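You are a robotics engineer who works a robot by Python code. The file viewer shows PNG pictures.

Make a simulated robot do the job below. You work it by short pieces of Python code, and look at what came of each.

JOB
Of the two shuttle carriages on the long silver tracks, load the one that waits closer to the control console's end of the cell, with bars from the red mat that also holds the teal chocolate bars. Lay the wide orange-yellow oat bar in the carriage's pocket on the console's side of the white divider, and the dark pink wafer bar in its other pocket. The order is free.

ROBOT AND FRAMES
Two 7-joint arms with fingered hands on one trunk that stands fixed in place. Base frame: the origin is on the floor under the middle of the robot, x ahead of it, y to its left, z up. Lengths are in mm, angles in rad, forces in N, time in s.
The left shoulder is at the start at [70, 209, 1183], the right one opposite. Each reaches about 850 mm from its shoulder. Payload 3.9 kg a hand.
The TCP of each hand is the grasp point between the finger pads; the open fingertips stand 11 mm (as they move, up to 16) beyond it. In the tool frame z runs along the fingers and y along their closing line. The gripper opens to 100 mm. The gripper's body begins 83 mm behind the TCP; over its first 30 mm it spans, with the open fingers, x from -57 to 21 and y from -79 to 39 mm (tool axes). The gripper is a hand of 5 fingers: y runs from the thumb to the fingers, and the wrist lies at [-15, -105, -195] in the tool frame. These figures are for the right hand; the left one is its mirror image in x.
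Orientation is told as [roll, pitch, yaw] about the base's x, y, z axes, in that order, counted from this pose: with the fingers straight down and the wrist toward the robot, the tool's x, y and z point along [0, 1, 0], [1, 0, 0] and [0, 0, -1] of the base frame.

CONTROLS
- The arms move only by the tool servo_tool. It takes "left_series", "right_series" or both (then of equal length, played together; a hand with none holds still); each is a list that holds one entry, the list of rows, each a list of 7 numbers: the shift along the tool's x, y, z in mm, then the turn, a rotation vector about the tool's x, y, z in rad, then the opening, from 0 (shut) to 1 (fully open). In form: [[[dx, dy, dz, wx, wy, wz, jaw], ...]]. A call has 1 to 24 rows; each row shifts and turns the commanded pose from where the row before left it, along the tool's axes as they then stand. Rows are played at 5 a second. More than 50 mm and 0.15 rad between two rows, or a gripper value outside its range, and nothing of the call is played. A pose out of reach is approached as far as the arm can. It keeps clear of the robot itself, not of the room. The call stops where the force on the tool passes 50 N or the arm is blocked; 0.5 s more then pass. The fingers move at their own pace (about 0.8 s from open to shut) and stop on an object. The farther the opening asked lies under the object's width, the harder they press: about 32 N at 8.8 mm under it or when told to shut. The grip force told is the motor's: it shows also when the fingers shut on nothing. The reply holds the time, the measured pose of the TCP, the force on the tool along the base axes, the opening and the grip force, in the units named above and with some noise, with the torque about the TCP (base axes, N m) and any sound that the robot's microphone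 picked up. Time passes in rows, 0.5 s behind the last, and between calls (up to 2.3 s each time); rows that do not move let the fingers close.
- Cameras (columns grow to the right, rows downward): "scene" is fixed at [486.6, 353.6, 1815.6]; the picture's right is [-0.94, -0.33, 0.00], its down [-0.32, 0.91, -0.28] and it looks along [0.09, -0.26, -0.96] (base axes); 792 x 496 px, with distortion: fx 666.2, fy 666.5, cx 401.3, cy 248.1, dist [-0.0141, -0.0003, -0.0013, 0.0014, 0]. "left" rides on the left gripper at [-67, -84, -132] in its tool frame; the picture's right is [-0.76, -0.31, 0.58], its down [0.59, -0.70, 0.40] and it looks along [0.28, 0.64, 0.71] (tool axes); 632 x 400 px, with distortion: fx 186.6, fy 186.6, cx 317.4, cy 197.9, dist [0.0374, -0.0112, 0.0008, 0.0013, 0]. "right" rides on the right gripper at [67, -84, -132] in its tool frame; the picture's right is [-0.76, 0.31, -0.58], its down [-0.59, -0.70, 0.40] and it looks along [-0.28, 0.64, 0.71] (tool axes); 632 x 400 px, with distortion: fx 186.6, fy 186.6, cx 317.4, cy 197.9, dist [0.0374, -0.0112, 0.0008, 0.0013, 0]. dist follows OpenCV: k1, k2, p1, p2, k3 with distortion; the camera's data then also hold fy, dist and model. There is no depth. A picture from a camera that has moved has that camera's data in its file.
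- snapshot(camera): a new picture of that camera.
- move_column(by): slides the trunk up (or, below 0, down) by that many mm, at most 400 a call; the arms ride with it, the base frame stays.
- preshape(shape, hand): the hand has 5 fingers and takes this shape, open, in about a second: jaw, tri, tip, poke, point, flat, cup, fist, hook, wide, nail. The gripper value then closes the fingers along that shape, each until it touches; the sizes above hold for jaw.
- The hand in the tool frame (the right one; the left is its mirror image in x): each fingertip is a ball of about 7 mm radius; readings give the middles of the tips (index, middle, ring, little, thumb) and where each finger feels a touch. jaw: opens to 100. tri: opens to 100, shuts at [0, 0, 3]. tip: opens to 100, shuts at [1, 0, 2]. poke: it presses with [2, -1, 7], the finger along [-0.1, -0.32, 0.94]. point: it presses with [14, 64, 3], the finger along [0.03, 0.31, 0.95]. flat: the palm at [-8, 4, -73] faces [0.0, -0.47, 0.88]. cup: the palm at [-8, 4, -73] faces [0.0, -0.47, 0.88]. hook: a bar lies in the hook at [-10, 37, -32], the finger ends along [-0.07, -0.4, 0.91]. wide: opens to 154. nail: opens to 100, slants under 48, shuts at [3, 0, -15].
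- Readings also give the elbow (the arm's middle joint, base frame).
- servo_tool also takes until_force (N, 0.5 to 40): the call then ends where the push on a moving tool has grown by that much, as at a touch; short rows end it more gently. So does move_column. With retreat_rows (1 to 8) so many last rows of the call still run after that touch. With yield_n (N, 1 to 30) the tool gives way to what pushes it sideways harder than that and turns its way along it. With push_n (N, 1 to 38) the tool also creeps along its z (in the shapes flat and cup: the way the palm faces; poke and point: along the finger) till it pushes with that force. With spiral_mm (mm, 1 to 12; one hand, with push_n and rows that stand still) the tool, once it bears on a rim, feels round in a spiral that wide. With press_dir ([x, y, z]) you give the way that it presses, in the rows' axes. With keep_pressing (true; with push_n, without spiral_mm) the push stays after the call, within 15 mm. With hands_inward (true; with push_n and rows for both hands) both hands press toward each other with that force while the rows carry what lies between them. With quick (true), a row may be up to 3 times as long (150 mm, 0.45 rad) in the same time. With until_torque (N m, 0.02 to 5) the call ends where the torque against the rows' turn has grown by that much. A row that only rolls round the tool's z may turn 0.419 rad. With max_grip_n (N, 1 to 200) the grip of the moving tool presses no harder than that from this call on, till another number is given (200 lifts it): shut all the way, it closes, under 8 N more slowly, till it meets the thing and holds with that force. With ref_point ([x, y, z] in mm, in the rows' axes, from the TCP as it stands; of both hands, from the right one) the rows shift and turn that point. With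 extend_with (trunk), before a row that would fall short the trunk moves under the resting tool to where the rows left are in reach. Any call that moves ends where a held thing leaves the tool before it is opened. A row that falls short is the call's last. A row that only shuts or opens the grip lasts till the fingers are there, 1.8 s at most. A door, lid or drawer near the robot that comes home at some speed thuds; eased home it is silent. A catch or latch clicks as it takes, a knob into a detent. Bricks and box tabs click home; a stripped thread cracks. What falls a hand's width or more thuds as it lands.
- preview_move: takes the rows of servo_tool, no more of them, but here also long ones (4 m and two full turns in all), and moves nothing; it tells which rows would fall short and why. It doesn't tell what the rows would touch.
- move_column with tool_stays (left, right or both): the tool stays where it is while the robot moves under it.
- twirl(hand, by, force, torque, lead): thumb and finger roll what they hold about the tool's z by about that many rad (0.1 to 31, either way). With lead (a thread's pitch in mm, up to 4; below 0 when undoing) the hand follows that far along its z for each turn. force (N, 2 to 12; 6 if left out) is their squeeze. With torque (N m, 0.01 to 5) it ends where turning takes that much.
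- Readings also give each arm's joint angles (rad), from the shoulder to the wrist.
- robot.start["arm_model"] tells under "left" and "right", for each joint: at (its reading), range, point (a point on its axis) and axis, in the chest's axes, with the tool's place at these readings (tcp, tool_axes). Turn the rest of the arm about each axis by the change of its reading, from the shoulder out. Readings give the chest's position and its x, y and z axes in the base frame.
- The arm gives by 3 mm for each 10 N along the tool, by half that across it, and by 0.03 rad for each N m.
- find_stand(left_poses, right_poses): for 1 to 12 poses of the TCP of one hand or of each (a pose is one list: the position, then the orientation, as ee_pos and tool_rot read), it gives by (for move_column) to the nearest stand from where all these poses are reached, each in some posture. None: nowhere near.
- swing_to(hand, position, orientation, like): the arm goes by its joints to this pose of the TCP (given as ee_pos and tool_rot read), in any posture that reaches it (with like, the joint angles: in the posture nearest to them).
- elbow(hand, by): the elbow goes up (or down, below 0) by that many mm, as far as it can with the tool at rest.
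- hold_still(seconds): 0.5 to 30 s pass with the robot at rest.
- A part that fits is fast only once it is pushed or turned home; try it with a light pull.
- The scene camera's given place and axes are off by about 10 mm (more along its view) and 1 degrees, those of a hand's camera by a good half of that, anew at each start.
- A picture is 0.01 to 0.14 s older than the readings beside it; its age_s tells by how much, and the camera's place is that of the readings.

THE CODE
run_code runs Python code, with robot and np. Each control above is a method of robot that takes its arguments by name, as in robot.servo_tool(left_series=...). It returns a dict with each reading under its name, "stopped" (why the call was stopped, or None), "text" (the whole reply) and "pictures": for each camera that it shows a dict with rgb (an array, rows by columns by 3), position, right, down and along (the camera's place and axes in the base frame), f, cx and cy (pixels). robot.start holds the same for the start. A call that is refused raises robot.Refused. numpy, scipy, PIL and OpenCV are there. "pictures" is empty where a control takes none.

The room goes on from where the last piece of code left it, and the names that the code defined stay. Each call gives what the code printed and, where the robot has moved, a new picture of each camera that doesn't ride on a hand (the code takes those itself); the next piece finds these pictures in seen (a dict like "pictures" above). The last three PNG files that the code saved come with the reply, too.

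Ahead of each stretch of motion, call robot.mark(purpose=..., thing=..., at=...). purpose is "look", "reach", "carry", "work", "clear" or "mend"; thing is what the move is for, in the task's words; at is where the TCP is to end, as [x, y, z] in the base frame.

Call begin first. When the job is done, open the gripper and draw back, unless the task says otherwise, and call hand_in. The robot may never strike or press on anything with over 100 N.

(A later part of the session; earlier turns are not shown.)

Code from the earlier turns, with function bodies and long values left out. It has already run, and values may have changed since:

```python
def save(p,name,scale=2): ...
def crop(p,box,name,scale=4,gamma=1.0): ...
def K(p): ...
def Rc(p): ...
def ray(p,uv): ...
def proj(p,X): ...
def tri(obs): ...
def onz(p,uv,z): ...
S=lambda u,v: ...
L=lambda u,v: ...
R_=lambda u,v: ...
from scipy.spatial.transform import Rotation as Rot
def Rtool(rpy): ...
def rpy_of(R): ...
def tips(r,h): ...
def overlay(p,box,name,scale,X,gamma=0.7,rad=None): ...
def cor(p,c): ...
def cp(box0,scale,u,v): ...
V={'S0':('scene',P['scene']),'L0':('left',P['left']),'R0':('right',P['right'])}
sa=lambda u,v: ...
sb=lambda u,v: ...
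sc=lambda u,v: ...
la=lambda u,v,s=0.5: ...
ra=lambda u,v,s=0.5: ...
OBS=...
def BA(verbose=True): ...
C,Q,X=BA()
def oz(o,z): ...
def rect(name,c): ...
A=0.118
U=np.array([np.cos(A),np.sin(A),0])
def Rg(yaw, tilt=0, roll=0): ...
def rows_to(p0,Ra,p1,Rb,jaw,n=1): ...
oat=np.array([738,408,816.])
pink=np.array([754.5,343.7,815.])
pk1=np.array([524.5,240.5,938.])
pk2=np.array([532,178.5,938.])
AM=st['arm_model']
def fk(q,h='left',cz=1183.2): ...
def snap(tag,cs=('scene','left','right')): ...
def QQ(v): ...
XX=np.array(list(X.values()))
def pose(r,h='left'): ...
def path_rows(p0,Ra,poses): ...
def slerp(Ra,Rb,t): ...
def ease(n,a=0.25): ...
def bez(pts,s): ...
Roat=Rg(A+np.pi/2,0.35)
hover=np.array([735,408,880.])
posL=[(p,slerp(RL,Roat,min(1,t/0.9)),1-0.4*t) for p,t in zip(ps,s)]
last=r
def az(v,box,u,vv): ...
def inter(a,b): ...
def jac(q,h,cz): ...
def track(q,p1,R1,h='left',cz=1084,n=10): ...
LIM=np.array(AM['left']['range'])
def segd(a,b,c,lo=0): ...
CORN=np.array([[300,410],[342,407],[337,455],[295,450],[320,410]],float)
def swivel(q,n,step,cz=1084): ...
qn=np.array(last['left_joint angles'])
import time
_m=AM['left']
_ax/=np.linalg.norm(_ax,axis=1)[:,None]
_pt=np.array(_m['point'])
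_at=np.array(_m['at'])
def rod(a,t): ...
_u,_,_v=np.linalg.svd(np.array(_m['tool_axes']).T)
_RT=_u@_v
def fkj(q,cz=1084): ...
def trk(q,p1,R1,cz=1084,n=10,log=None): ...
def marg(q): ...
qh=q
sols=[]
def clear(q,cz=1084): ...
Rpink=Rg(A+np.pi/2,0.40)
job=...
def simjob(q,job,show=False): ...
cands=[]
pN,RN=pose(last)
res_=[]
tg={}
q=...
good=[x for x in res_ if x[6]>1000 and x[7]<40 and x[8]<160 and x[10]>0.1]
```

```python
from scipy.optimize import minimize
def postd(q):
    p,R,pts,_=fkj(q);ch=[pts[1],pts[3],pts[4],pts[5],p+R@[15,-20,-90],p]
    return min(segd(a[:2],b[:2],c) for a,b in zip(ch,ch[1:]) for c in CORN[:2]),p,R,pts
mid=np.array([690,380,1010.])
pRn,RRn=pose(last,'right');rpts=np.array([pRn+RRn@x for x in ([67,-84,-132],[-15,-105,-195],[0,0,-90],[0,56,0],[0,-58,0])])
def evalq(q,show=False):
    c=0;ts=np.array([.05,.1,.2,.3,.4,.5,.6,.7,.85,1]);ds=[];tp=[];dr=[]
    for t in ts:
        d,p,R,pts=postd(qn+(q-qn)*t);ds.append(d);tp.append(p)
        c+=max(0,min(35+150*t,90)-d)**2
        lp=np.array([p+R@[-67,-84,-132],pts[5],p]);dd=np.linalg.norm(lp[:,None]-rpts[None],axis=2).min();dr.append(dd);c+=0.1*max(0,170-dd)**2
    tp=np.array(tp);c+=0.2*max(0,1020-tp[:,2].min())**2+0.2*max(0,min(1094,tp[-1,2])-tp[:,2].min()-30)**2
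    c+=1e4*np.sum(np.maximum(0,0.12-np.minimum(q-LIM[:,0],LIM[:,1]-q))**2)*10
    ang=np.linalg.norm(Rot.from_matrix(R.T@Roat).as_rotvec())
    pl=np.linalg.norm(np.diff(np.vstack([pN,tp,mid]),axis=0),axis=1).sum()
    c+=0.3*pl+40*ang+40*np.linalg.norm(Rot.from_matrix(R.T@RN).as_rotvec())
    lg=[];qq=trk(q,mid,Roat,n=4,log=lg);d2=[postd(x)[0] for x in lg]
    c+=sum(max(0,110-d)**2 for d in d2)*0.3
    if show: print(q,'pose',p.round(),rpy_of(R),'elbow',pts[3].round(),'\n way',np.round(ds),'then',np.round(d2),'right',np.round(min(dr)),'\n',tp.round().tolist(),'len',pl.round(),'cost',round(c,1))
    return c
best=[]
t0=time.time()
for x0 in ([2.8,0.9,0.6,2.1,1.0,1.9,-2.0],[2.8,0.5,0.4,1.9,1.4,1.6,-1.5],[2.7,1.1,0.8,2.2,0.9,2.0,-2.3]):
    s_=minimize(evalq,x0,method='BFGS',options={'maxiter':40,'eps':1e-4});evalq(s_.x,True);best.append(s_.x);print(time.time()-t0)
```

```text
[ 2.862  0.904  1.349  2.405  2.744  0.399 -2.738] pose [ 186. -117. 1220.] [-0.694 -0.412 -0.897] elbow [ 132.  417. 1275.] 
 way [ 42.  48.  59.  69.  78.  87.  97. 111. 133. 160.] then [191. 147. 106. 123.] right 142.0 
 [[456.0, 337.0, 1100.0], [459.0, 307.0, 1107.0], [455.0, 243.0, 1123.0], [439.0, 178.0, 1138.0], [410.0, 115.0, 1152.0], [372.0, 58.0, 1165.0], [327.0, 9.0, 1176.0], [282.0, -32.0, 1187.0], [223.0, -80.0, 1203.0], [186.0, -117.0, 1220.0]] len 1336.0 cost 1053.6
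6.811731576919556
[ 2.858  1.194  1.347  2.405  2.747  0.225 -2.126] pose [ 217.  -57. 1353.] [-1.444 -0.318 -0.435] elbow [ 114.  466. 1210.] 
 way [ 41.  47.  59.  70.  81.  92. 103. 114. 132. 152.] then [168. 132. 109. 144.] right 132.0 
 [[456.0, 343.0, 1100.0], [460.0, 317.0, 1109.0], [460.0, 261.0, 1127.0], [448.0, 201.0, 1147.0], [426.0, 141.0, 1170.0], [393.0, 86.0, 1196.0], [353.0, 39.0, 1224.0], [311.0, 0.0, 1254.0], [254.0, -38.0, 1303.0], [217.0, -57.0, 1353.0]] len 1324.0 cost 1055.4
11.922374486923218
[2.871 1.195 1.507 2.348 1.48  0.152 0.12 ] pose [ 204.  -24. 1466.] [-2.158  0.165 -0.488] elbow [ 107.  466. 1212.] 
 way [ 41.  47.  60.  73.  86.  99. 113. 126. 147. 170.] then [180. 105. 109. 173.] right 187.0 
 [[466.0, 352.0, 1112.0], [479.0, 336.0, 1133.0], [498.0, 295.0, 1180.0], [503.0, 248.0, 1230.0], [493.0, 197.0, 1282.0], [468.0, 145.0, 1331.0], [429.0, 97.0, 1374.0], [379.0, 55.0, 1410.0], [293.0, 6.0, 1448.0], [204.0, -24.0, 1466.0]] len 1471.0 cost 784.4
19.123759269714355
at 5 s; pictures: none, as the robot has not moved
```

```python
def seg_eval(qa,qb,ts):
    out=[]
    for t in ts:
        q=qa+(qb-qa)*t;d,p,R,pts=postd(q);de=min(np.linalg.norm(pts[3,:2]-c) for c in CORN[:2])
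        out.append((d,de,p,R,pts))
    return out
def eval2(x,show=False):
    qa,qb=x[:7],x[7:];c=0
    t1=[.1,.25,.5,.75,1];t2=[.125,.25,.375,.5,.625,.75,.875,1]
    o1=seg_eval(qn,qa,t1);o2=seg_eval(qa,qb,t2)
    for t,o in zip(t1,o1): c+=max(0,35+45*t-o[0])**2
    for o in o2: c+=max(0,78-o[0])**2+max(0,110-o[1])**2
    oo=o1+o2;tp=np.array([pN]+[o[2] for o in oo]+[mid]);Rs_=[RN]+[o[3] for o in oo]+[Roat]
    c+=0.2*np.sum(np.maximum(0,1010-tp[:-1,2])**2)
    c+=0.3*max(0,min(o1[-1][2][2],o2[-1][2][2])-min(o[2][2] for o in o2)-30)**2
    dr=min(np.linalg.norm(np.array([o[2]+o[3]@[-67,-84,-132],o[4][5],o[2]])[:,None]-rpts[None],axis=2).min() for o in oo);c+=0.1*max(0,150-dr)**2
    for q in (qa,qb): c+=1e5*np.sum(np.maximum(0,0.1-np.minimum(q-LIM[:,0],LIM[:,1]-q))**2)
    pl=np.linalg.norm(np.diff(tp,axis=0),axis=1).sum()
    an=sum(np.arccos(np.clip((np.trace(a.T@b)-1)/2,-1,1-1e-9)) for a,b in zip(Rs_,Rs_[1:]))
    c+=0.5*pl+80*an
    lg=[];qq=trk(qb,mid,Roat,n=3,log=lg);d2=[postd(y)[0] for y in lg]
    c+=sum(max(0,125-d)**2 for d in d2)*0.3
    if show:
        print('via',qa,o1[-1][2].round(),rpy_of(o1[-1][3]),'elbow',o1[-1][4][3].round());print('end',qb,o2[-1][2].round(),rpy_of(o2[-1][3]),'elbow',o2[-1][4][3].round())
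        print(' post',[round(o[0]) for o in oo],'elbow',[round(o[1]) for o in oo],'then',np.round(d2),'right',round(dr),'len',round(pl),'ang',round(an,2),'cost',round(c))
        print(' ',tp.round().tolist())
    return c
best2=[];t0=time.time()
for x0 in (np.r_[[2.8,1.3,1.0,2.2,0.8,2.1,-2.5],tg[((600,300,1060),10)]],np.r_[[2.8,1.0,0.8,2.2,1.2,1.8,-2.0],tg[((660,350,1030),10)]]):
    s_=minimize(eval2,x0,method='BFGS',options={'maxiter':80,'eps':1e-4});eval2(s_.x,True);best2.append(s_.x);print(time.time()-t0)
```

```text
via [ 2.868  1.387  0.754  2.391  0.198  2.274 -2.185] [ 458.  337. 1080.] [-0.243 -0.328  1.011] elbow [ 110.  488. 1148.]
end [ 2.867  0.277  0.168  2.05   1.129  1.204 -0.822] [ 572.  320. 1025.] [-0.501 -0.27   1.384] elbow [ 174.  283. 1344.]
 post [41, 48, 60, 72, 84, 79, 77, 78, 83, 94, 110, 130, 153] elbow [196, 194, 193, 197, 205, 190, 175, 161, 149, 144, 147, 159, 179] then [136. 125. 124.] right 186 len 319 ang 1.34 cost 267
  [[451.0, 366.0, 1094.0], [454.0, 360.0, 1091.0], [458.0, 350.0, 1088.0], [461.0, 340.0, 1085.0], [461.0, 335.0, 1082.0], [458.0, 337.0, 1080.0], [477.0, 324.0, 1071.0], [494.0, 313.0, 1060.0], [509.0, 306.0, 1048.0], [522.0, 302.0, 1036.0], [535.0, 303.0, 1026.0], [547.0, 307.0, 1020.0], [559.0, 313.0, 1019.0], [572.0, 320.0, 1025.0], [690.0, 380.0, 1010.0]]
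20.671058177947998
via [ 2.868  1.387  0.754  2.391  0.198  2.274 -2.184] [ 458.  337. 1080.] [-0.243 -0.328  1.011] elbow [ 110.  488. 1148.]
end [ 2.867  0.277  0.167  2.05   1.129  1.204 -0.822] [ 572.  320. 1025.] [-0.501 -0.27   1.384] elbow [ 174.  283. 1344.]
 post [41, 48, 60, 72, 84, 79, 77, 78, 83, 94, 110, 130, 153] elbow [196, 194, 193, 197, 205, 190, 175, 161, 149, 144, 147, 159, 179] then [135. 125. 124.] right 187 len 319 ang 1.34 cost 267
  [[451.0, 366.0, 1094.0], [454.0, 360.0, 1091.0], [458.0, 350.0, 1088.0], [461.0, 340.0, 1085.0], [461.0, 335.0, 1082.0], [458.0, 337.0, 1080.0], [477.0, 324.0, 1071.0], [494.0, 313.0, 1060.0], [509.0, 306.0, 1048.0], [522.0, 302.0, 1036.0], [535.0, 303.0, 1026.0], [547.0, 307.0, 1020.0], [559.0, 313.0, 1019.0], [572.0, 320.0, 1025.0], [690.0, 380.0, 1010.0]]
42.875178813934326
at 5 s; pictures: none, as the robot has not moved
```

```python
qa,qb=best2[0][:7],best2[0][7:]
def swing(q):
    p,R,_,_=fkj(q)
    return robot.swing_to(hand='left',position=[float(x) for x in p],orientation=[float(x) for x in rpy_of(R)],like=[float(x) for x in q])
robot.mark(purpose='mend',thing='left forearm off the upright post',at=[float(x) for x in fkj(qa)[0].round()])
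r=swing(qa);print(r['text']);last=r
qc=np.array(r['left_joint angles']);print(qc-qa,[round(o[0]) for o in seg_eval(qc,qb,np.linspace(0,1,9))])
snap('3',('scene','left'));last3=last
overlay(QQ('L3'),(0,0,632,400),'a.png',2.5,np.vstack([XX,tips(last,'left')[[0,4]]]))
```

```text
time: 7.1
left_ee_pos: [457.6, 338.3, 1078.7]
left_tool_rot: [-0.246, -0.325, 1.008]
left_wrist_force: [-0.2, 0.1, -0.1]
left_moment: [-0.01, -0.01, -0.01]
left_finger_gap: 85.9
left_grasp_force: 0.0
left_shape: tip
left_fingertips: [[-1.7, 47.9, 1.1], [9.7, -12.3, -32.8], [23.4, -17.1, -41.0], [32.4, -14.2, -49.4], [-0.2, -50.3, 3.1]]
left_joint angles: [2.716, 1.415, 0.92, 2.389, 0.15, 2.316, -2.236]
left_elbow: [114.5, 490.4, 1136.8]
right_ee_pos: [595.7, -29.8, 1081.3]
right_tool_rot: [0.0, -0.007, 0.361]
right_wrist_force: [-0.6, 0.1, -0.2]
right_moment: [0.02, 0.0, 0.01]
right_finger_gap: 100.0
right_grasp_force: 0.1
right_shape: jaw
right_fingertips: [[6.5, 55.5, 0.1], [-11.6, 57.8, 4.2], [-27.6, 57.7, 0.0], [-43.2, 52.0, -21.9], [0.0, -58.0, 2.5]]
right_joint angles: [2.616, 0.314, 0.71, 1.546, -0.6, -0.902, 0.682]
right_elbow: [228.1, -278.5, 1312.3]
the left forearm leant on something, up to 4 N
trunk travel left (down, up): [-726.0, 114.0]
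chest position: [-0.9, -0.1, 1082.2]
chest axes: [[1.0, 0.0, 0.0003], [0.0, 1.0, -0.0002], [-0.0003, 0.0002, 1.0]]
stops so far: 1
[-0.152  0.028  0.166 -0.002 -0.048  0.042 -0.051] [81, 76, 73, 73, 79, 92, 109, 130, 153]
at 7 s; pictures: scene, a.png
```

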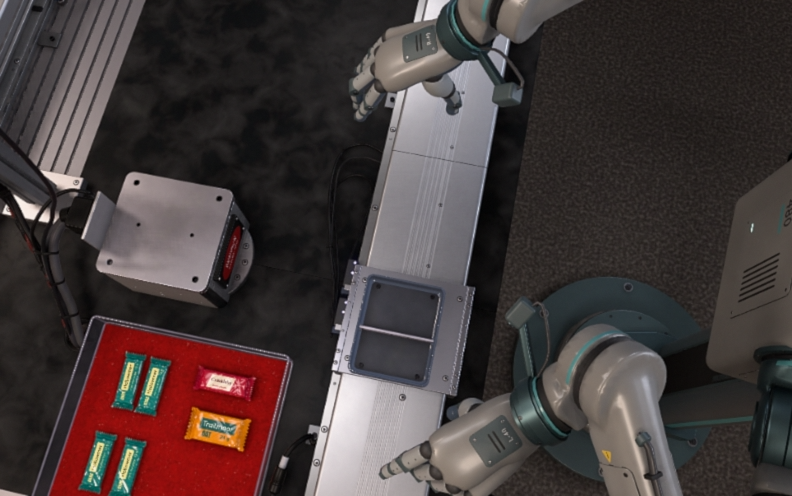

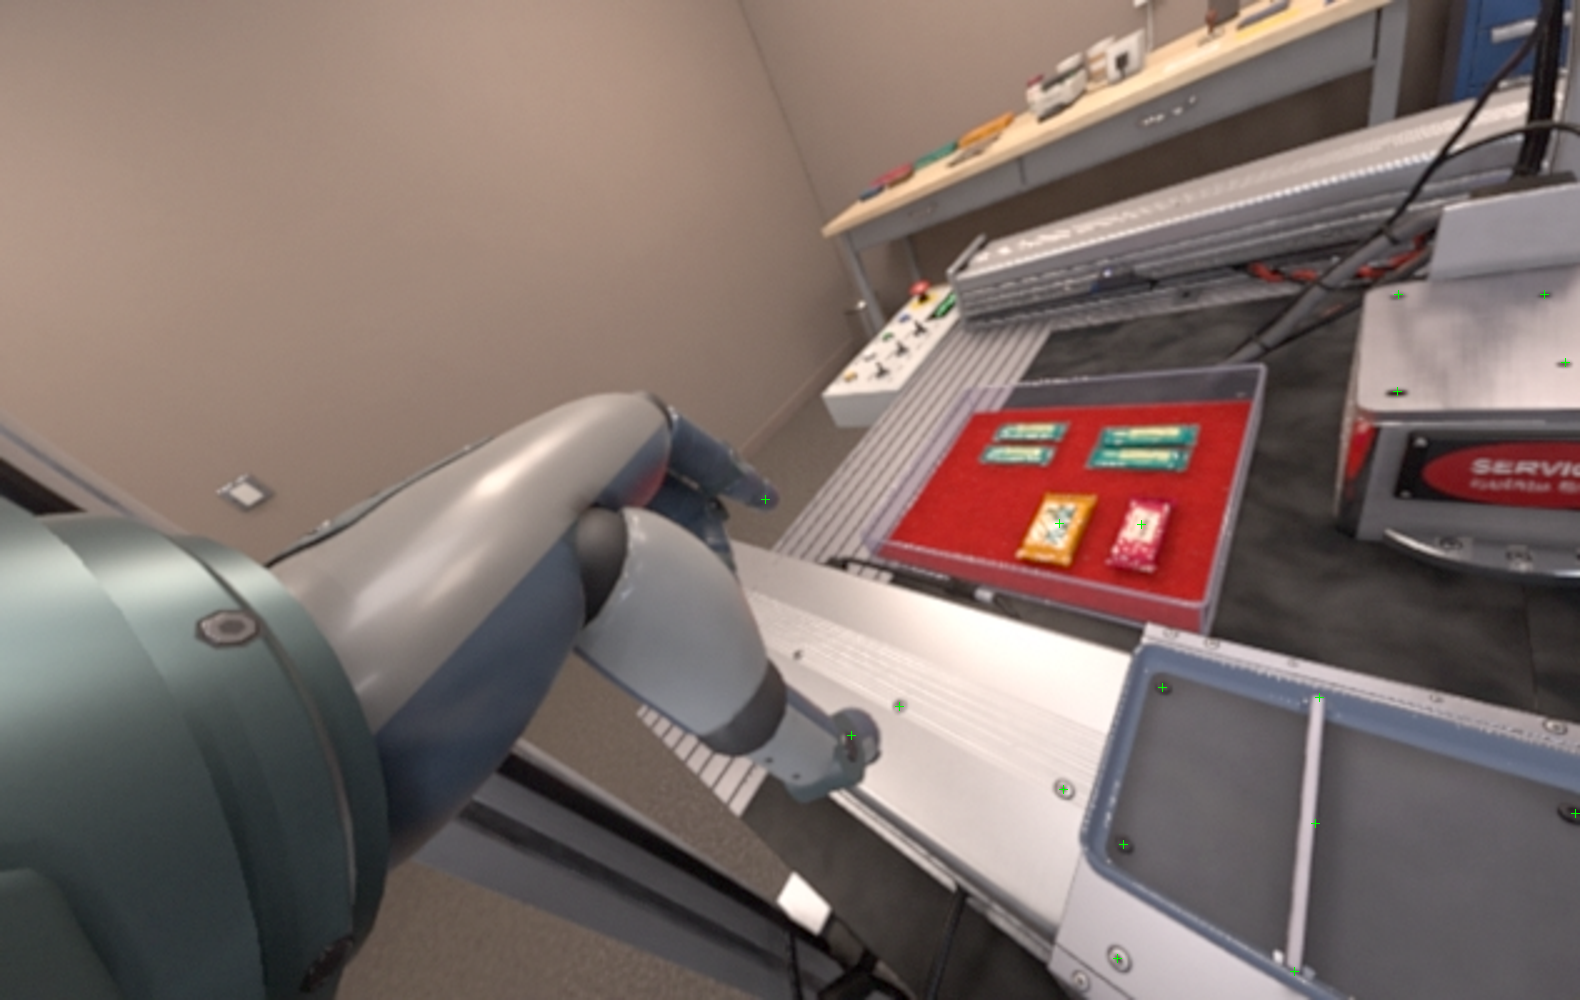

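```python
def eval3(qb,show=False):
    c=0;t2=np.linspace(.1,1,10);o2=seg_eval(qc,qb,t2)
    for o in o2: c+=max(0,78-o[0])**2+max(0,115-o[1])**2
    tp=np.array([fkj(qc)[0]]+[o[2] for o in o2]+[mid]);Rs_=[fkj(qc)[1]]+[o[3] for o in o2]+[Roat]
    c+=0.2*np.sum(np.maximum(0,1005-tp[:-1,2])**2)
    c+=0.3*max(0,min(1079,o2[-1][2][2])-min(o[2][2] for o in o2)-30)**2
    dr=min(np.linalg.norm(np.array([o[2]+o[3]@[-67,-84,-132],o[4][5],o[2]])[:,None]-rpts[None],axis=2).min() for o in o2);c+=0.1*max(0,150-dr)**2
    c+=1e6*np.sum(np.maximum(0,0.26-np.minimum(qb-LIM[:,0],LIM[:,1]-qb))**2)
    pl=np.linalg.norm(np.diff(tp,axis=0),axis=1).sum()
    an=sum(np.arccos(np.clip((np.trace(a.T@b)-1)/2,-1,1-1e-9)) for a,b in zip(Rs_,Rs_[1:]))
    c+=0.5*pl+80*an
    lg=[];qq=trk(qb,mid,Roat,n=3,log=lg);d2=[postd(y)[0] for y in lg]
    c+=sum(max(0,130-d)**2 for d in d2)*0.3
    if show:
        print('end',qb,o2[-1][2].round(),rpy_of(o2[-1][3]),'elbow',o2[-1][4][3].round())
        print(' post',[round(o[0]) for o in o2],'elbow',[round(o[1]) for o in o2],'then',np.round(d2),'right',round(dr),'len',round(pl),'ang',round(an,2),'cost',round(c))
        print(' ',tp.round().tolist())
    return c
s_=minimize(eval3,qb,method='BFGS',options={'maxiter':80,'eps':1e-4});eval3(s_.x,True);qb2=s_.x
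simjob(qb2,[(mid,Roat)]+job,True)
```

```text
end [ 2.707 -0.105  0.218  2.092  0.913  1.385 -0.373] [ 584.  266. 1012.] [-0.73  -0.563  1.462] elbow [ 217.  172. 1331.]
 post [78, 76, 77, 87, 101, 120, 145, 177, 213, 245] elbow [180, 158, 136, 120, 115, 123, 145, 177, 213, 252] then [197. 155. 128.] right 152 len 346 ang 1.33 cost 287
  [[458.0, 337.0, 1082.0], [478.0, 315.0, 1076.0], [495.0, 294.0, 1066.0], [509.0, 278.0, 1054.0], [522.0, 265.0, 1040.0], [533.0, 258.0, 1027.0], [543.0, 254.0, 1015.0], [553.0, 255.0, 1007.0], [563.0, 258.0, 1003.0], [573.0, 262.0, 1005.0], [584.0, 266.0, 1012.0], [690.0, 380.0, 1010.0]]
[ 690.  380. 1010.] [ 2.337  0.274  0.23   1.099  1.604  1.425 -1.411] [ 291.  280. 1257.] 126 157 0.28
[735. 408. 880.] [ 1.92   0.27   0.277  0.75   1.621  1.278 -1.367] [ 343.  278. 1153.] 123 137 0.67
[738. 408. 816.] [ 1.751  0.251  0.296  0.633  1.628  1.215 -1.315] [ 352.  272. 1107.] 129 79 0.6
[733. 408. 906.] [ 1.979  0.274  0.271  0.779  1.621  1.309 -1.399] [ 338.  279. 1169.] 127 92 0.64
[660. 360. 985.] [ 2.424  0.283  0.221  1.33   1.568  1.371 -1.237] [ 275.  283. 1275.] 122 170 0.54
[524. 240. 983.] [ 2.769  0.2    0.354  1.947  1.582  1.448 -0.869] [ 199.  256. 1339.] 133 225 0.2
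[524. 240. 938.] [ 2.673  0.191  0.346  1.973  1.536  1.374 -0.732] [ 223.  254. 1326.] 174 180 0.21
[524. 240. 988.] [ 2.778  0.2    0.355  1.943  1.587  1.457 -0.884] [ 197.  256. 1340.] 175 188 0.19
[680. 310. 985.] [ 2.37   0.188  0.275  1.273  1.578  1.396 -1.162] [ 289.  255. 1268.] 156 223 0.25
[754. 344. 880.] [ 1.874  0.149  0.301  0.686  1.612  1.33  -1.291] [ 352.  243. 1142.] 155 133 0.55
[754. 344. 815.] [ 1.718  0.133  0.307  0.59   1.608  1.264 -1.226] [ 358.  238. 1098.] 165 74 0.53
[750. 344. 905.] [ 1.951  0.161  0.295  0.756  1.609  1.347 -1.298] [ 346.  246. 1164.] 161 87 0.54
[670. 290. 985.] [ 2.399  0.164  0.29   1.328  1.58   1.411 -1.122] [ 284.  247. 1275.] 158 165 0.57
[532. 178. 983.] [ 2.714  0.081  0.471  1.881  1.623  1.494 -0.779] [ 214.  219. 1335.] 169 221 0.25
[532. 178. 938.] [ 2.621  0.064  0.46   1.905  1.585  1.421 -0.648] [ 236.  214. 1321.] 206 176 0.27
[ 532.  178. 1058.] [ 2.841  0.087  0.475  1.797  1.672  1.626 -1.009] [ 180.  220. 1352.] 207 196 0.13
at 7 s; pictures: none, as the robot has not moved
```

```python
robot.mark(purpose='reach',thing='orange-yellow oat bar',at=[738,408,816])
r=swing(qb2);print(r['text']);last=r
qc=np.array(r['left_joint angles']);print(qc-qb2)
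snap('4',('scene','left'));last4=last
overlay(QQ('L4'),(0,0,632,400),'a.png',2.5,np.vstack([XX,tips(last,'left')[[0,4]]]))
pL,RL=pose(last);pR,RR=pose(last,'right')
n=11;s=ease(n,0.3)
ps=bez([pL,[660,340,1020],[730,405,1000],hover],s)
posL=[(p,slerp(RL,Roat,min(1,t/0.85)),0.86-0.26*t) for p,t in zip(ps,s)]
posR=[(pR+np.array([-15,-140,0])*t,RR,1.0) for t in s]
rowsL=path_rows(pL,RL,posL);rowsR=path_rows(pR,RR,posR)
print(np.linalg.norm(np.array(rowsL)[:,:3],axis=1).max(),np.linalg.norm(np.array(rowsL)[:,3:6],axis=1).max())
simjob(qc,[(p,R) for p,R,j in posL]+[(oat,Roat)],True)
```

```text
time: 10.2
left_ee_pos: [583.3, 264.2, 1012.2]
left_tool_rot: [-0.731, -0.564, 1.465]
left_wrist_force: [0.2, 0.0, -0.7]
left_moment: [0.01, -0.03, 0.0]
left_finger_gap: 85.9
left_grasp_force: 0.0
left_shape: tip
left_fingertips: [[-1.7, 47.9, 1.1], [9.7, -12.3, -32.8], [23.4, -17.1, -41.0], [32.4, -14.2, -49.4], [-0.2, -50.3, 3.1]]
left_joint angles: [2.7, -0.087, 0.227, 2.093, 0.894, 1.41, -0.382]
left_elbow: [220.3, 177.1, 1330.6]
right_ee_pos: [596.0, -30.2, 1080.9]
right_tool_rot: [0.0, -0.005, 0.361]
right_wrist_force: [0.1, -0.4, 0.0]
right_moment: [-0.04, -0.04, -0.02]
right_finger_gap: 100.0
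right_grasp_force: 0.1
right_shape: jaw
right_fingertips: [[6.5, 55.5, 0.1], [-11.6, 57.8, 4.2], [-27.6, 57.7, 0.0], [-43.2, 52.0, -21.9], [0.0, -58.0, 2.5]]
right_joint angles: [2.616, 0.314, 0.707, 1.552, -0.606, -0.895, 0.684]
right_elbow: [230.6, -279.6, 1315.4]
trunk travel left (down, up): [-726.0, 114.0]
chest position: [-0.0, 0.9, 1083.6]
chest axes: [[1.0, 0.0, 0.0], [0.0, 1.0, 0.0001], [0.0, -0.0001, 1.0]]
stops so far: 1
[-0.007  0.018  0.009  0.001 -0.019  0.025 -0.009]
34.160925361855256 0.10531319958311025
[ 589.  270. 1013.] [ 2.695 -0.065  0.221  2.064  0.915  1.391 -0.414] [ 220.  184. 1331.] 239 138 0.27
[ 603.  283. 1014.] [ 2.678 -0.013  0.201  1.998  0.955  1.349 -0.476] [ 225.  199. 1329.] 223 143 0.27
[ 624.  304. 1013.] [ 2.64   0.06   0.18   1.883  1.028  1.296 -0.583] [ 234.  221. 1322.] 199 154 0.3
[ 648.  328. 1010.] [ 2.576  0.136  0.172  1.729  1.126  1.255 -0.725] [ 248.  243. 1310.] 174 170 0.34
[ 672.  350. 1002.] [ 2.489  0.201  0.18   1.552  1.23   1.238 -0.88 ] [ 265.  261. 1292.] 152 184 0.4
[695. 372. 987.] [ 2.376  0.251  0.205  1.353  1.334  1.245 -1.039] [ 285.  274. 1266.] 136 193 0.5
[713. 389. 965.] [ 2.24   0.283  0.244  1.138  1.434  1.273 -1.195] [ 306.  282. 1234.] 125 189 0.61
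[726. 401. 935.] [ 2.087  0.294  0.291  0.914  1.526  1.322 -1.343] [ 326.  284. 1197.] 121 180 0.69
[733. 406. 907.] [ 1.979  0.291  0.317  0.787  1.564  1.332 -1.395] [ 337.  283. 1169.] 122 161 0.69
[735. 408. 889.] [ 1.933  0.289  0.322  0.76   1.565  1.308 -1.377] [ 341.  282. 1157.] 123 144 0.69
[735. 408. 880.] [ 1.914  0.288  0.324  0.75   1.565  1.298 -1.367] [ 342.  282. 1151.] 124 136 0.69
[738. 408. 816.] [ 1.745  0.267  0.344  0.633  1.572  1.232 -1.315] [ 351.  275. 1105.] 125 79 0.6
at 10 s; pictures: scene, a.png
```

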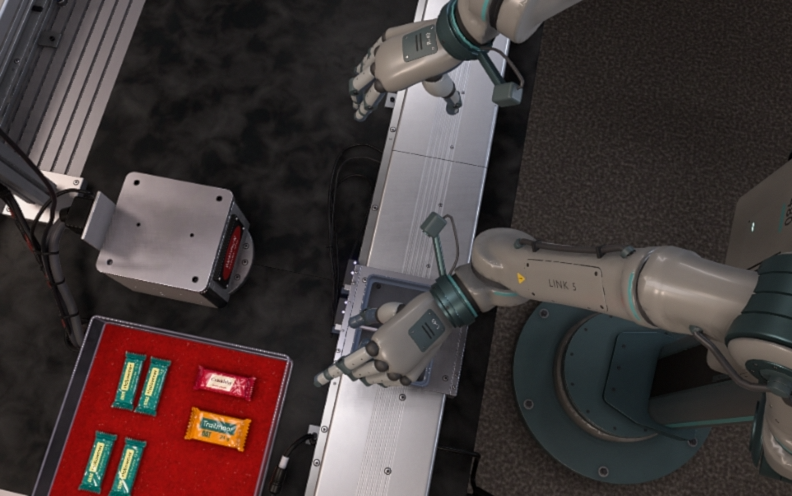

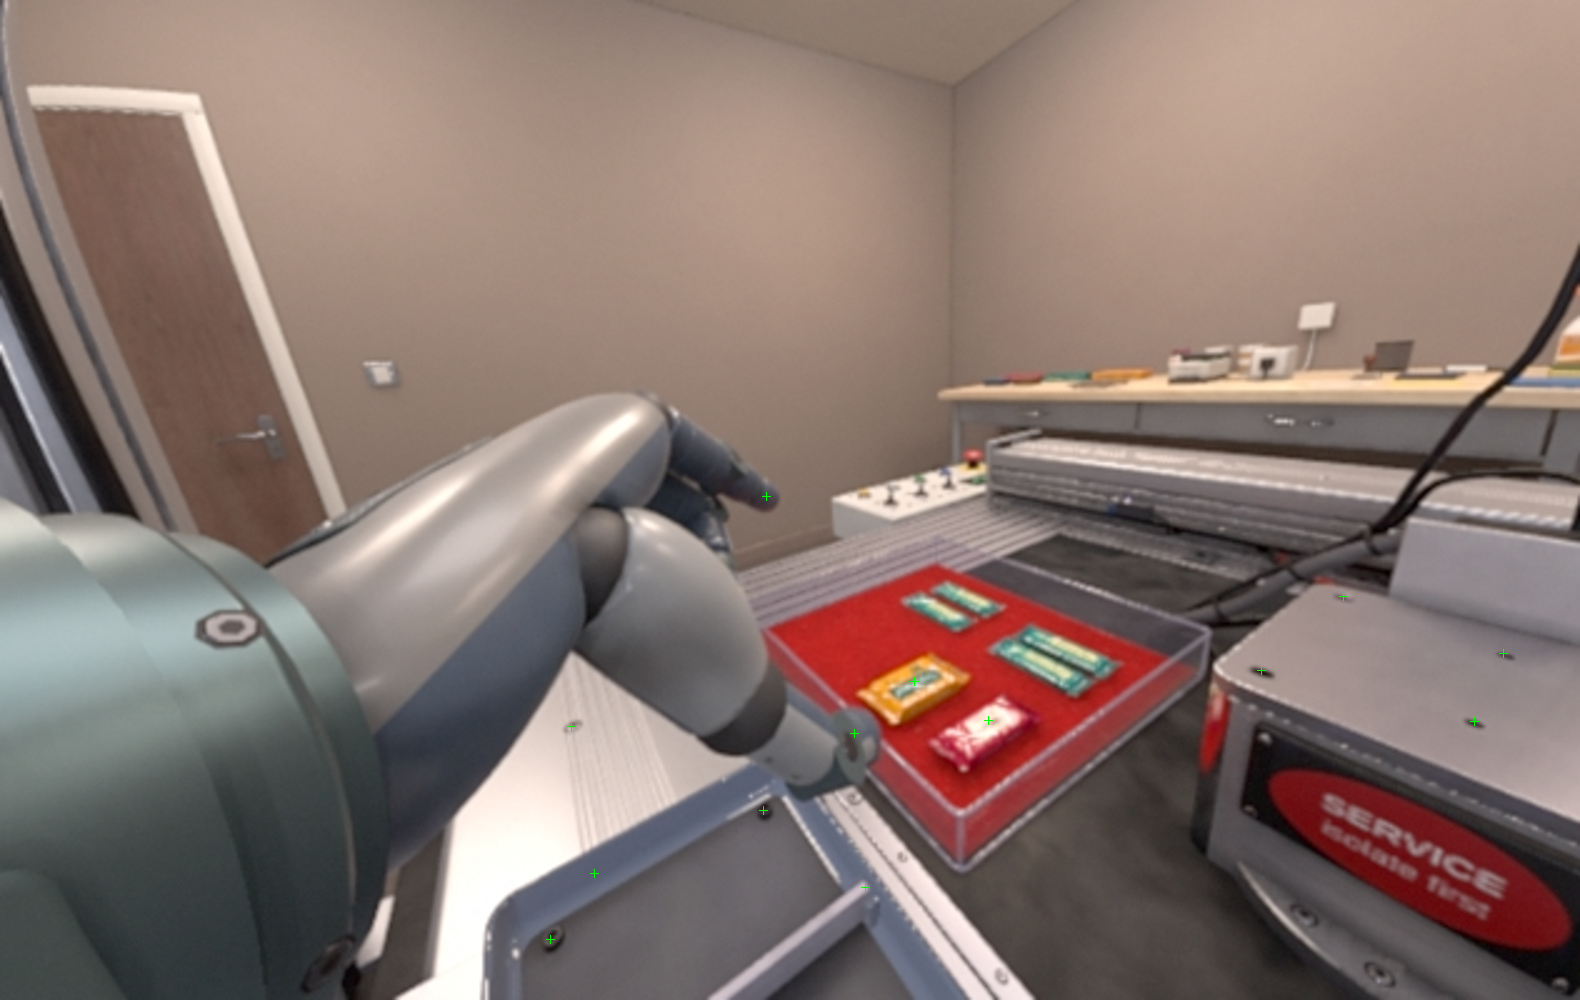

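```python
r=robot.servo_tool(left_series=[rowsL],right_series=[rowsR]);print(r['text']);last=r
qc=np.array(r['left_joint angles']);print(clear(qc))
snap('5');last5=last
overlay(QQ('L5'),(0,0,632,400),'a.png',2.5,np.vstack([XX,tips(last,'left')[[0,4]]]))
overlay(QQ('L5'),(270,190,470,400),'b.png',6,np.vstack([XX,tips(last,'left')[[0,4]]]))
overlay(QQ('R5'),(0,0,632,400),'c.png',2.5,XX)
```

```text
time: 12.7
left_ee_pos: [736.9, 410.0, 879.2]
left_tool_rot: [-0.352, 0.0, 1.687]
left_wrist_force: [-0.1, 0.3, 1.0]
left_moment: [0.01, 0.0, 0.02]
left_finger_gap: 61.0
left_grasp_force: 0.0
left_shape: tip
left_fingertips: [[0.3, 37.0, 4.2], [9.7, -12.3, -32.8], [23.4, -17.1, -41.0], [33.4, -15.8, -47.8], [-0.2, -38.3, 3.6]]
left_joint angles: [1.906, 0.295, 0.337, 0.74, 1.552, 1.299, -1.374]
left_elbow: [343.5, 282.8, 1149.2]
right_ee_pos: [583.8, -171.4, 1079.1]
right_tool_rot: [0.0, -0.005, 0.361]
right_wrist_force: [-0.1, 0.5, -0.3]
right_moment: [0.02, 0.0, 0.02]
right_finger_gap: 100.0
right_grasp_force: 0.0
right_shape: jaw
right_fingertips: [[6.5, 55.5, 0.1], [-11.6, 57.8, 4.2], [-27.6, 57.7, 0.0], [-43.2, 52.0, -21.9], [0.0, -58.0, 2.5]]
right_joint angles: [2.73, 0.668, 0.578, 1.689, -0.658, -0.955, 0.478]
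right_elbow: [184.7, -376.5, 1289.9]
left joints allow a turn about the tool's z of: [2.618, -0.175]
right joints allow a turn about the tool's z of: [1.92, -1.745]
trunk travel left (down, up): [-726.0, 114.0]
chest position: [0.1, 1.0, 1083.7]
chest axes: [[1.0, 0.0, -0.0001], [0.0, 1.0, 0.0], [0.0001, 0.0, 1.0]]
stops so far: 1
(123, 136)
at 13 s; pictures: scene, a.png, b.png, c.png
```

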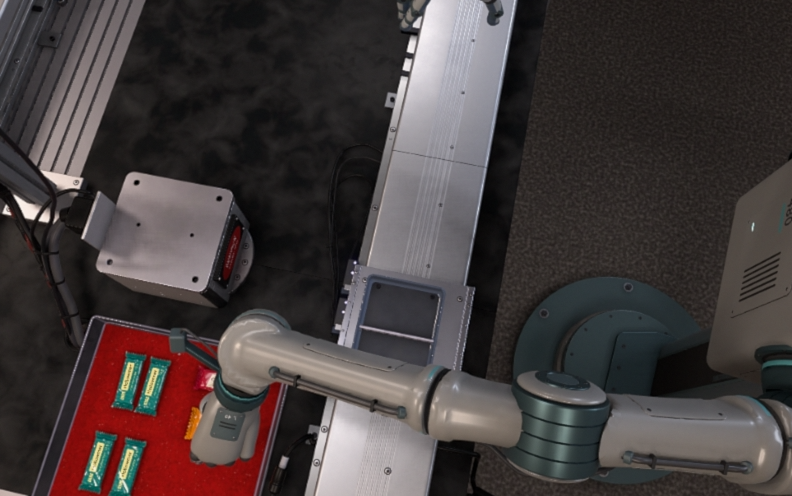

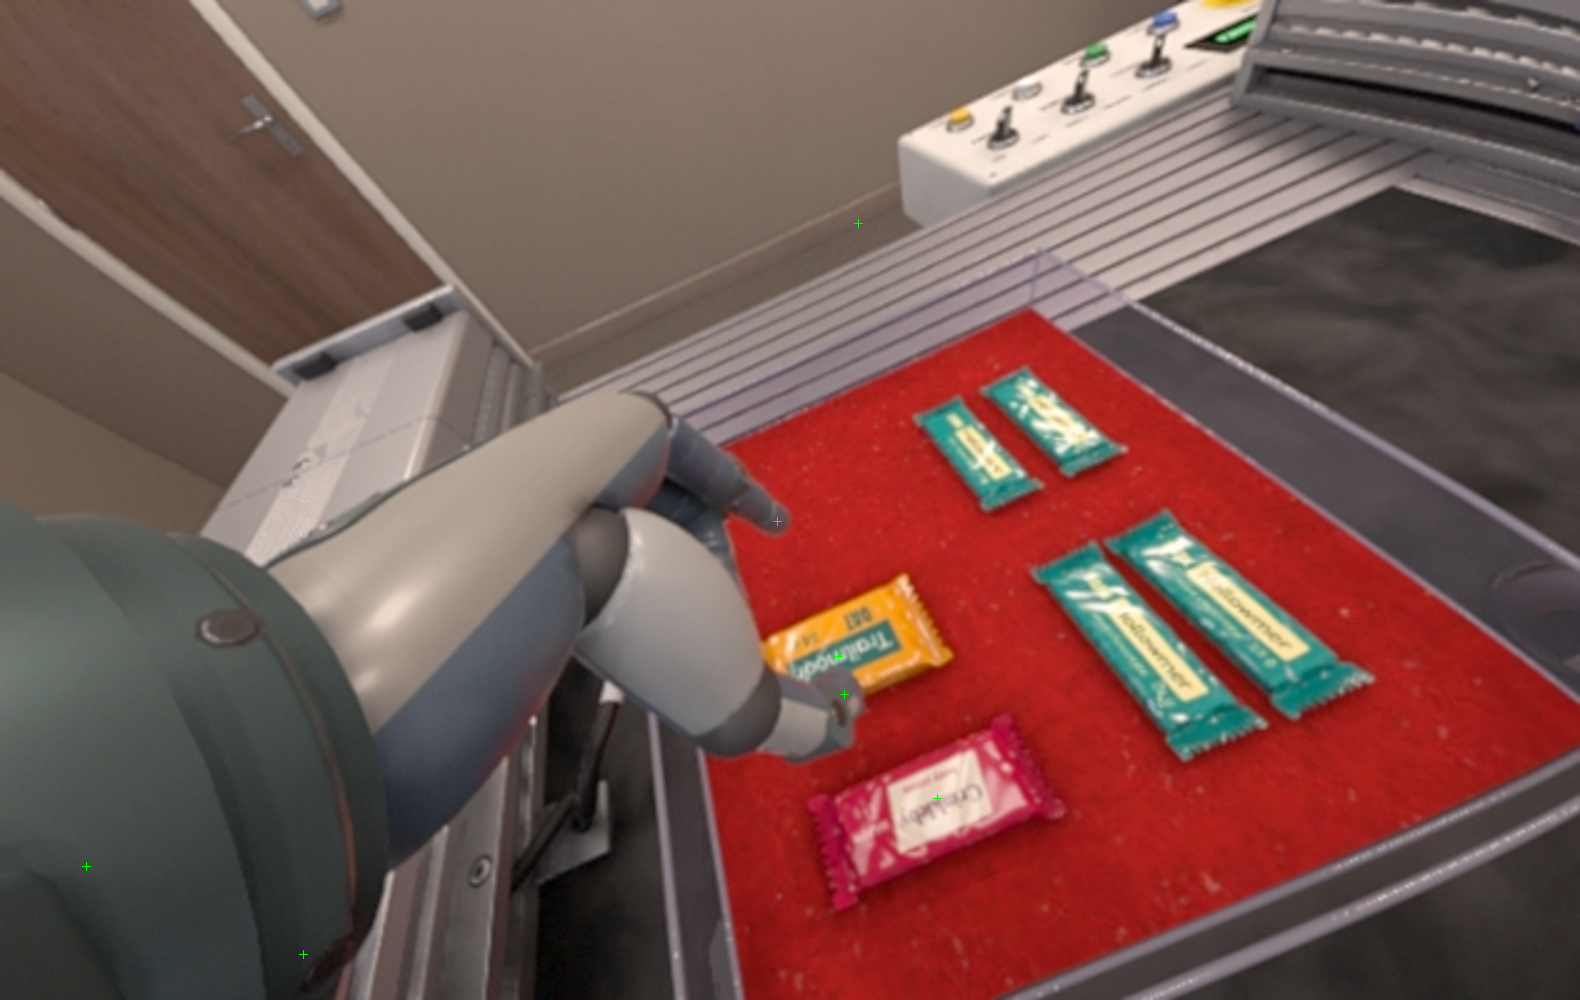

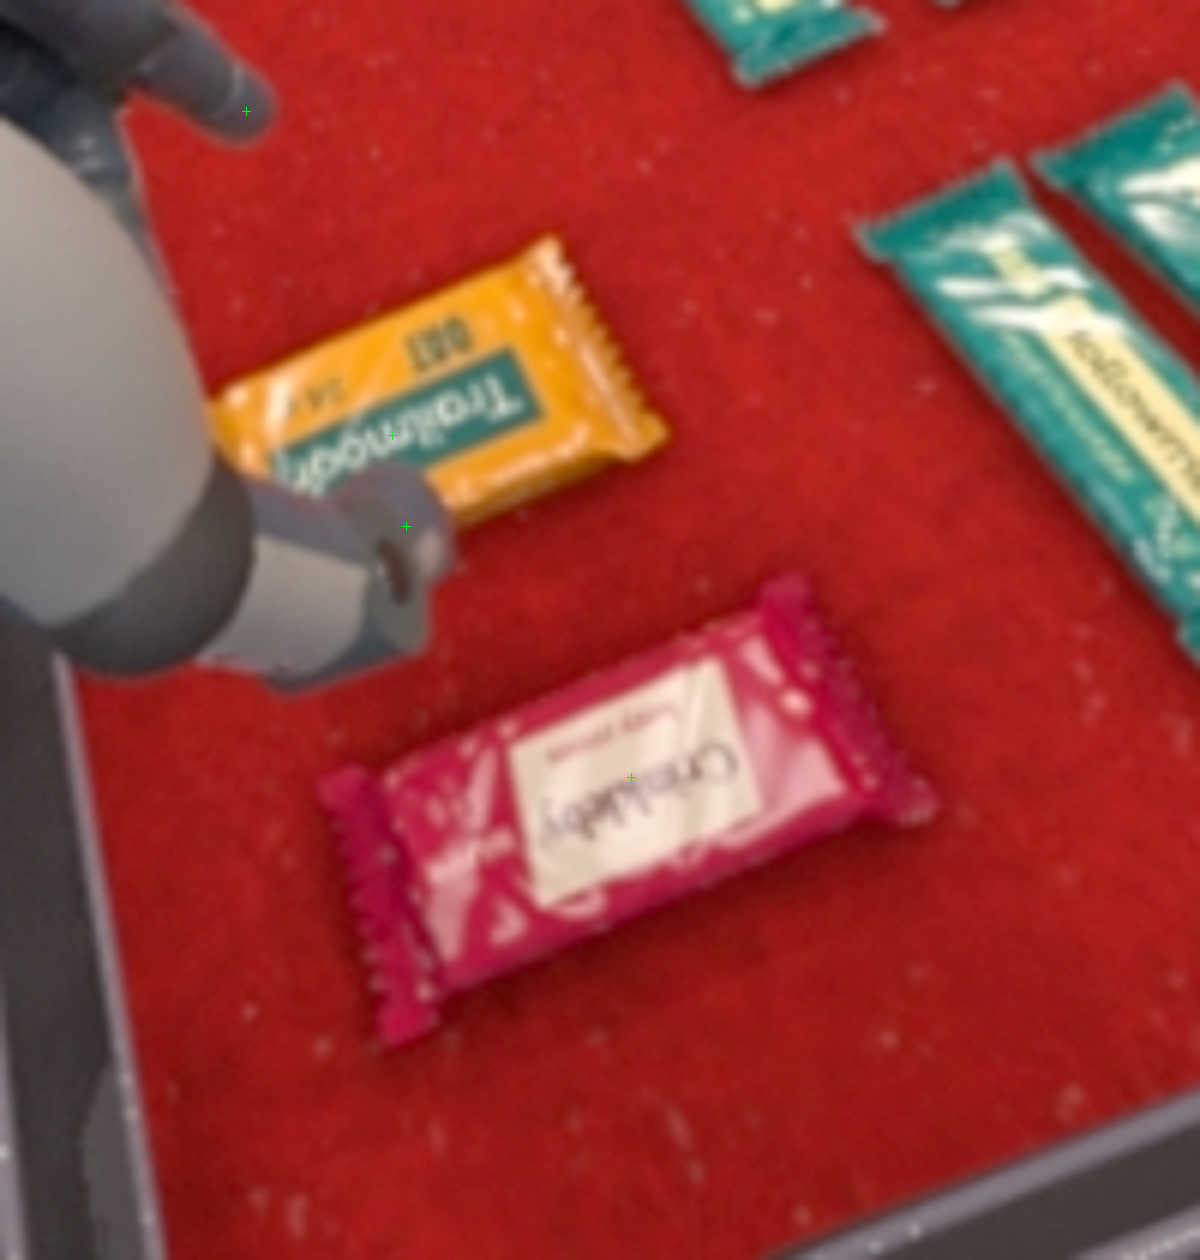

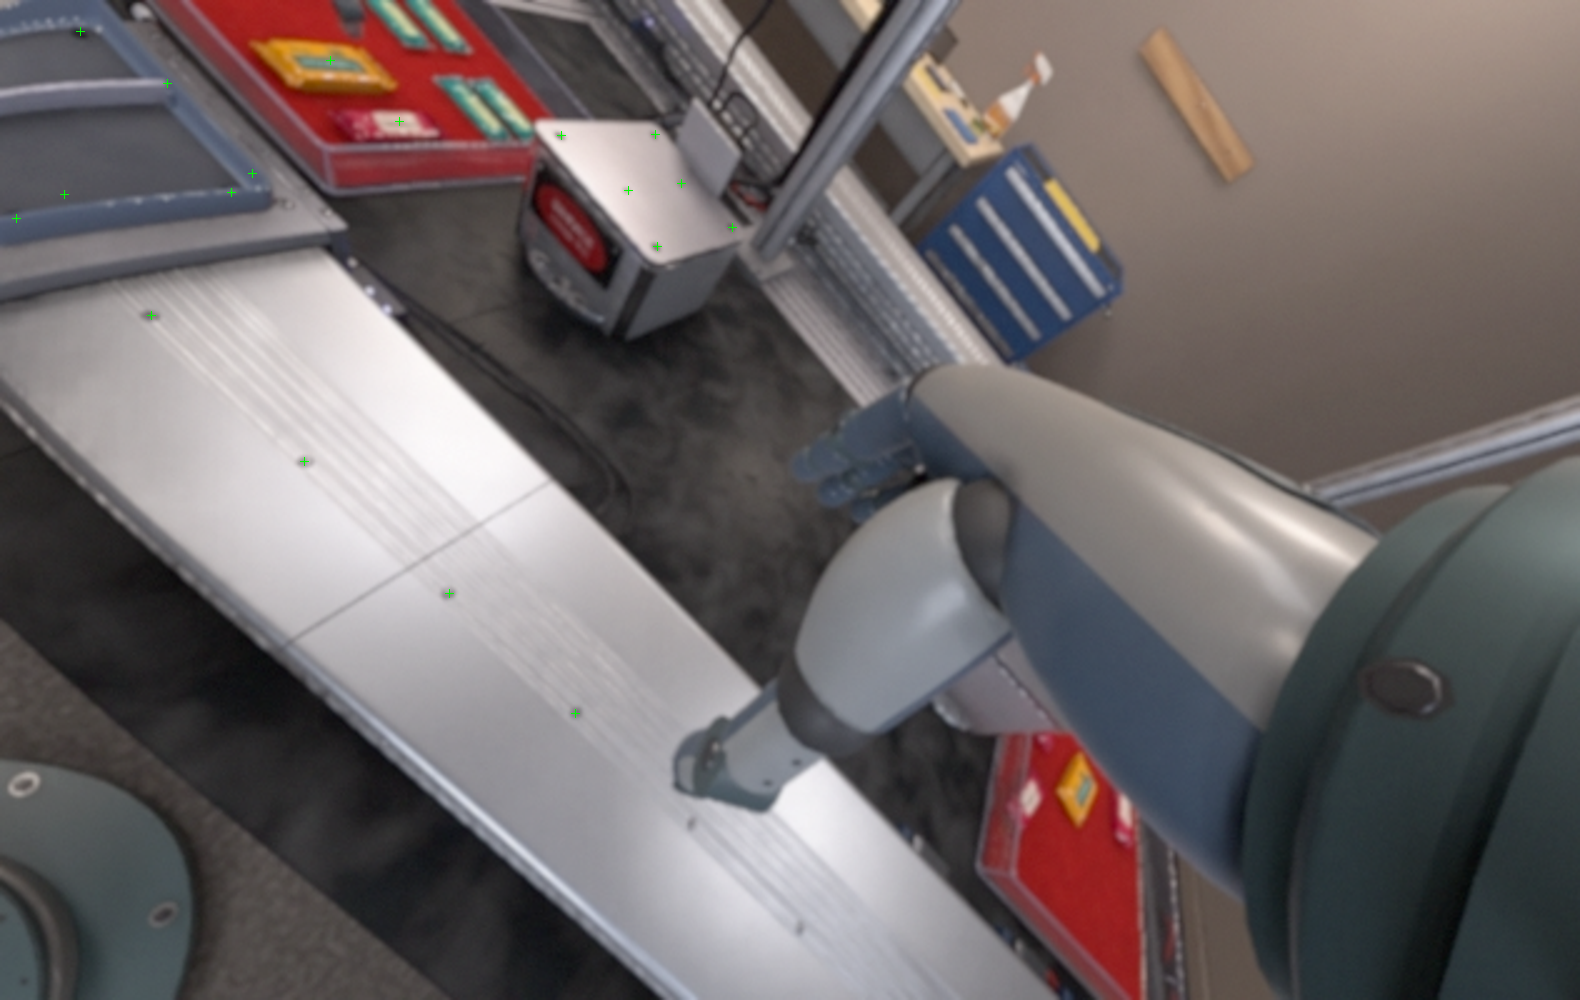

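```python
def darkc(p,uv,r=4):
    g=np.asarray(p['rgb']).astype(float).mean(2);c=np.array(uv,float)
    if not(r+2<c[0]<g.shape[1]-r-3 and r+2<c[1]<g.shape[0]-r-3): return None
    for it in range(4):
        x0,y0=np.round(c).astype(int);ys,xs=np.mgrid[y0-r:y0+r+1,x0-r:x0+r+1]
        if xs.min()<0 or ys.min()<0 or xs.max()>=g.shape[1] or ys.max()>=g.shape[0]: return None
        w=g[ys,xs];bg=np.median(w);d=np.clip(bg-w-0.35*(bg-w.min()),0,None)*(np.hypot(xs-c[0],ys-c[1])<=r)
        if d.sum()==0: return None
        c=np.array([(d*xs).sum(),(d*ys).sum()])/d.sum()
    return c
vis={'L1':['s1','s2','box2','box3','box4','box5','box6','trk1','trk2','trk3'],'R1':['s1','s2','s3','s4','box2','box3','box5','trk3','box1'],
'L2':['s1','s2','s3','s4','box1','box2','box3','box4','box5','box6','trk2'],'R2':['s1','s2','box2','box3','box5','trk3','trk4','trk5','trk6'],
'L3':['s3','s4','box3','trk2'],'L4':['s3','s4','box3','box4','box5','box6'],'R5':['box2','box3','trk3','trk4','trk5','trk6']}
for v,ns in vis.items():
    for n in ns:
        pr=proj(QQ(v),X[n])[0];c=darkc(V[v][1],pr,4 if n[0]=='s' else 3)
        if c is not None and np.linalg.norm(c-pr)<3.5: OBS[n]=[o for o in OBS[n] if o[0]!=v]+[(v,tuple(c),0.4)]
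        else: print('skip',v,n,None if c is None else c-pr)
overlay(QQ('L4'),(330,230,490,360),'a.png',9,[],gamma=0.8)
overlay(QQ('L3'),(385,140,515,260),'b.png',10,[],gamma=0.8)
overlay(QQ('L5'),(360,130,632,400),'c.png',5,[],gamma=0.8)
```

```text
at 13 s; pictures: a.png, b.png, c.png
```

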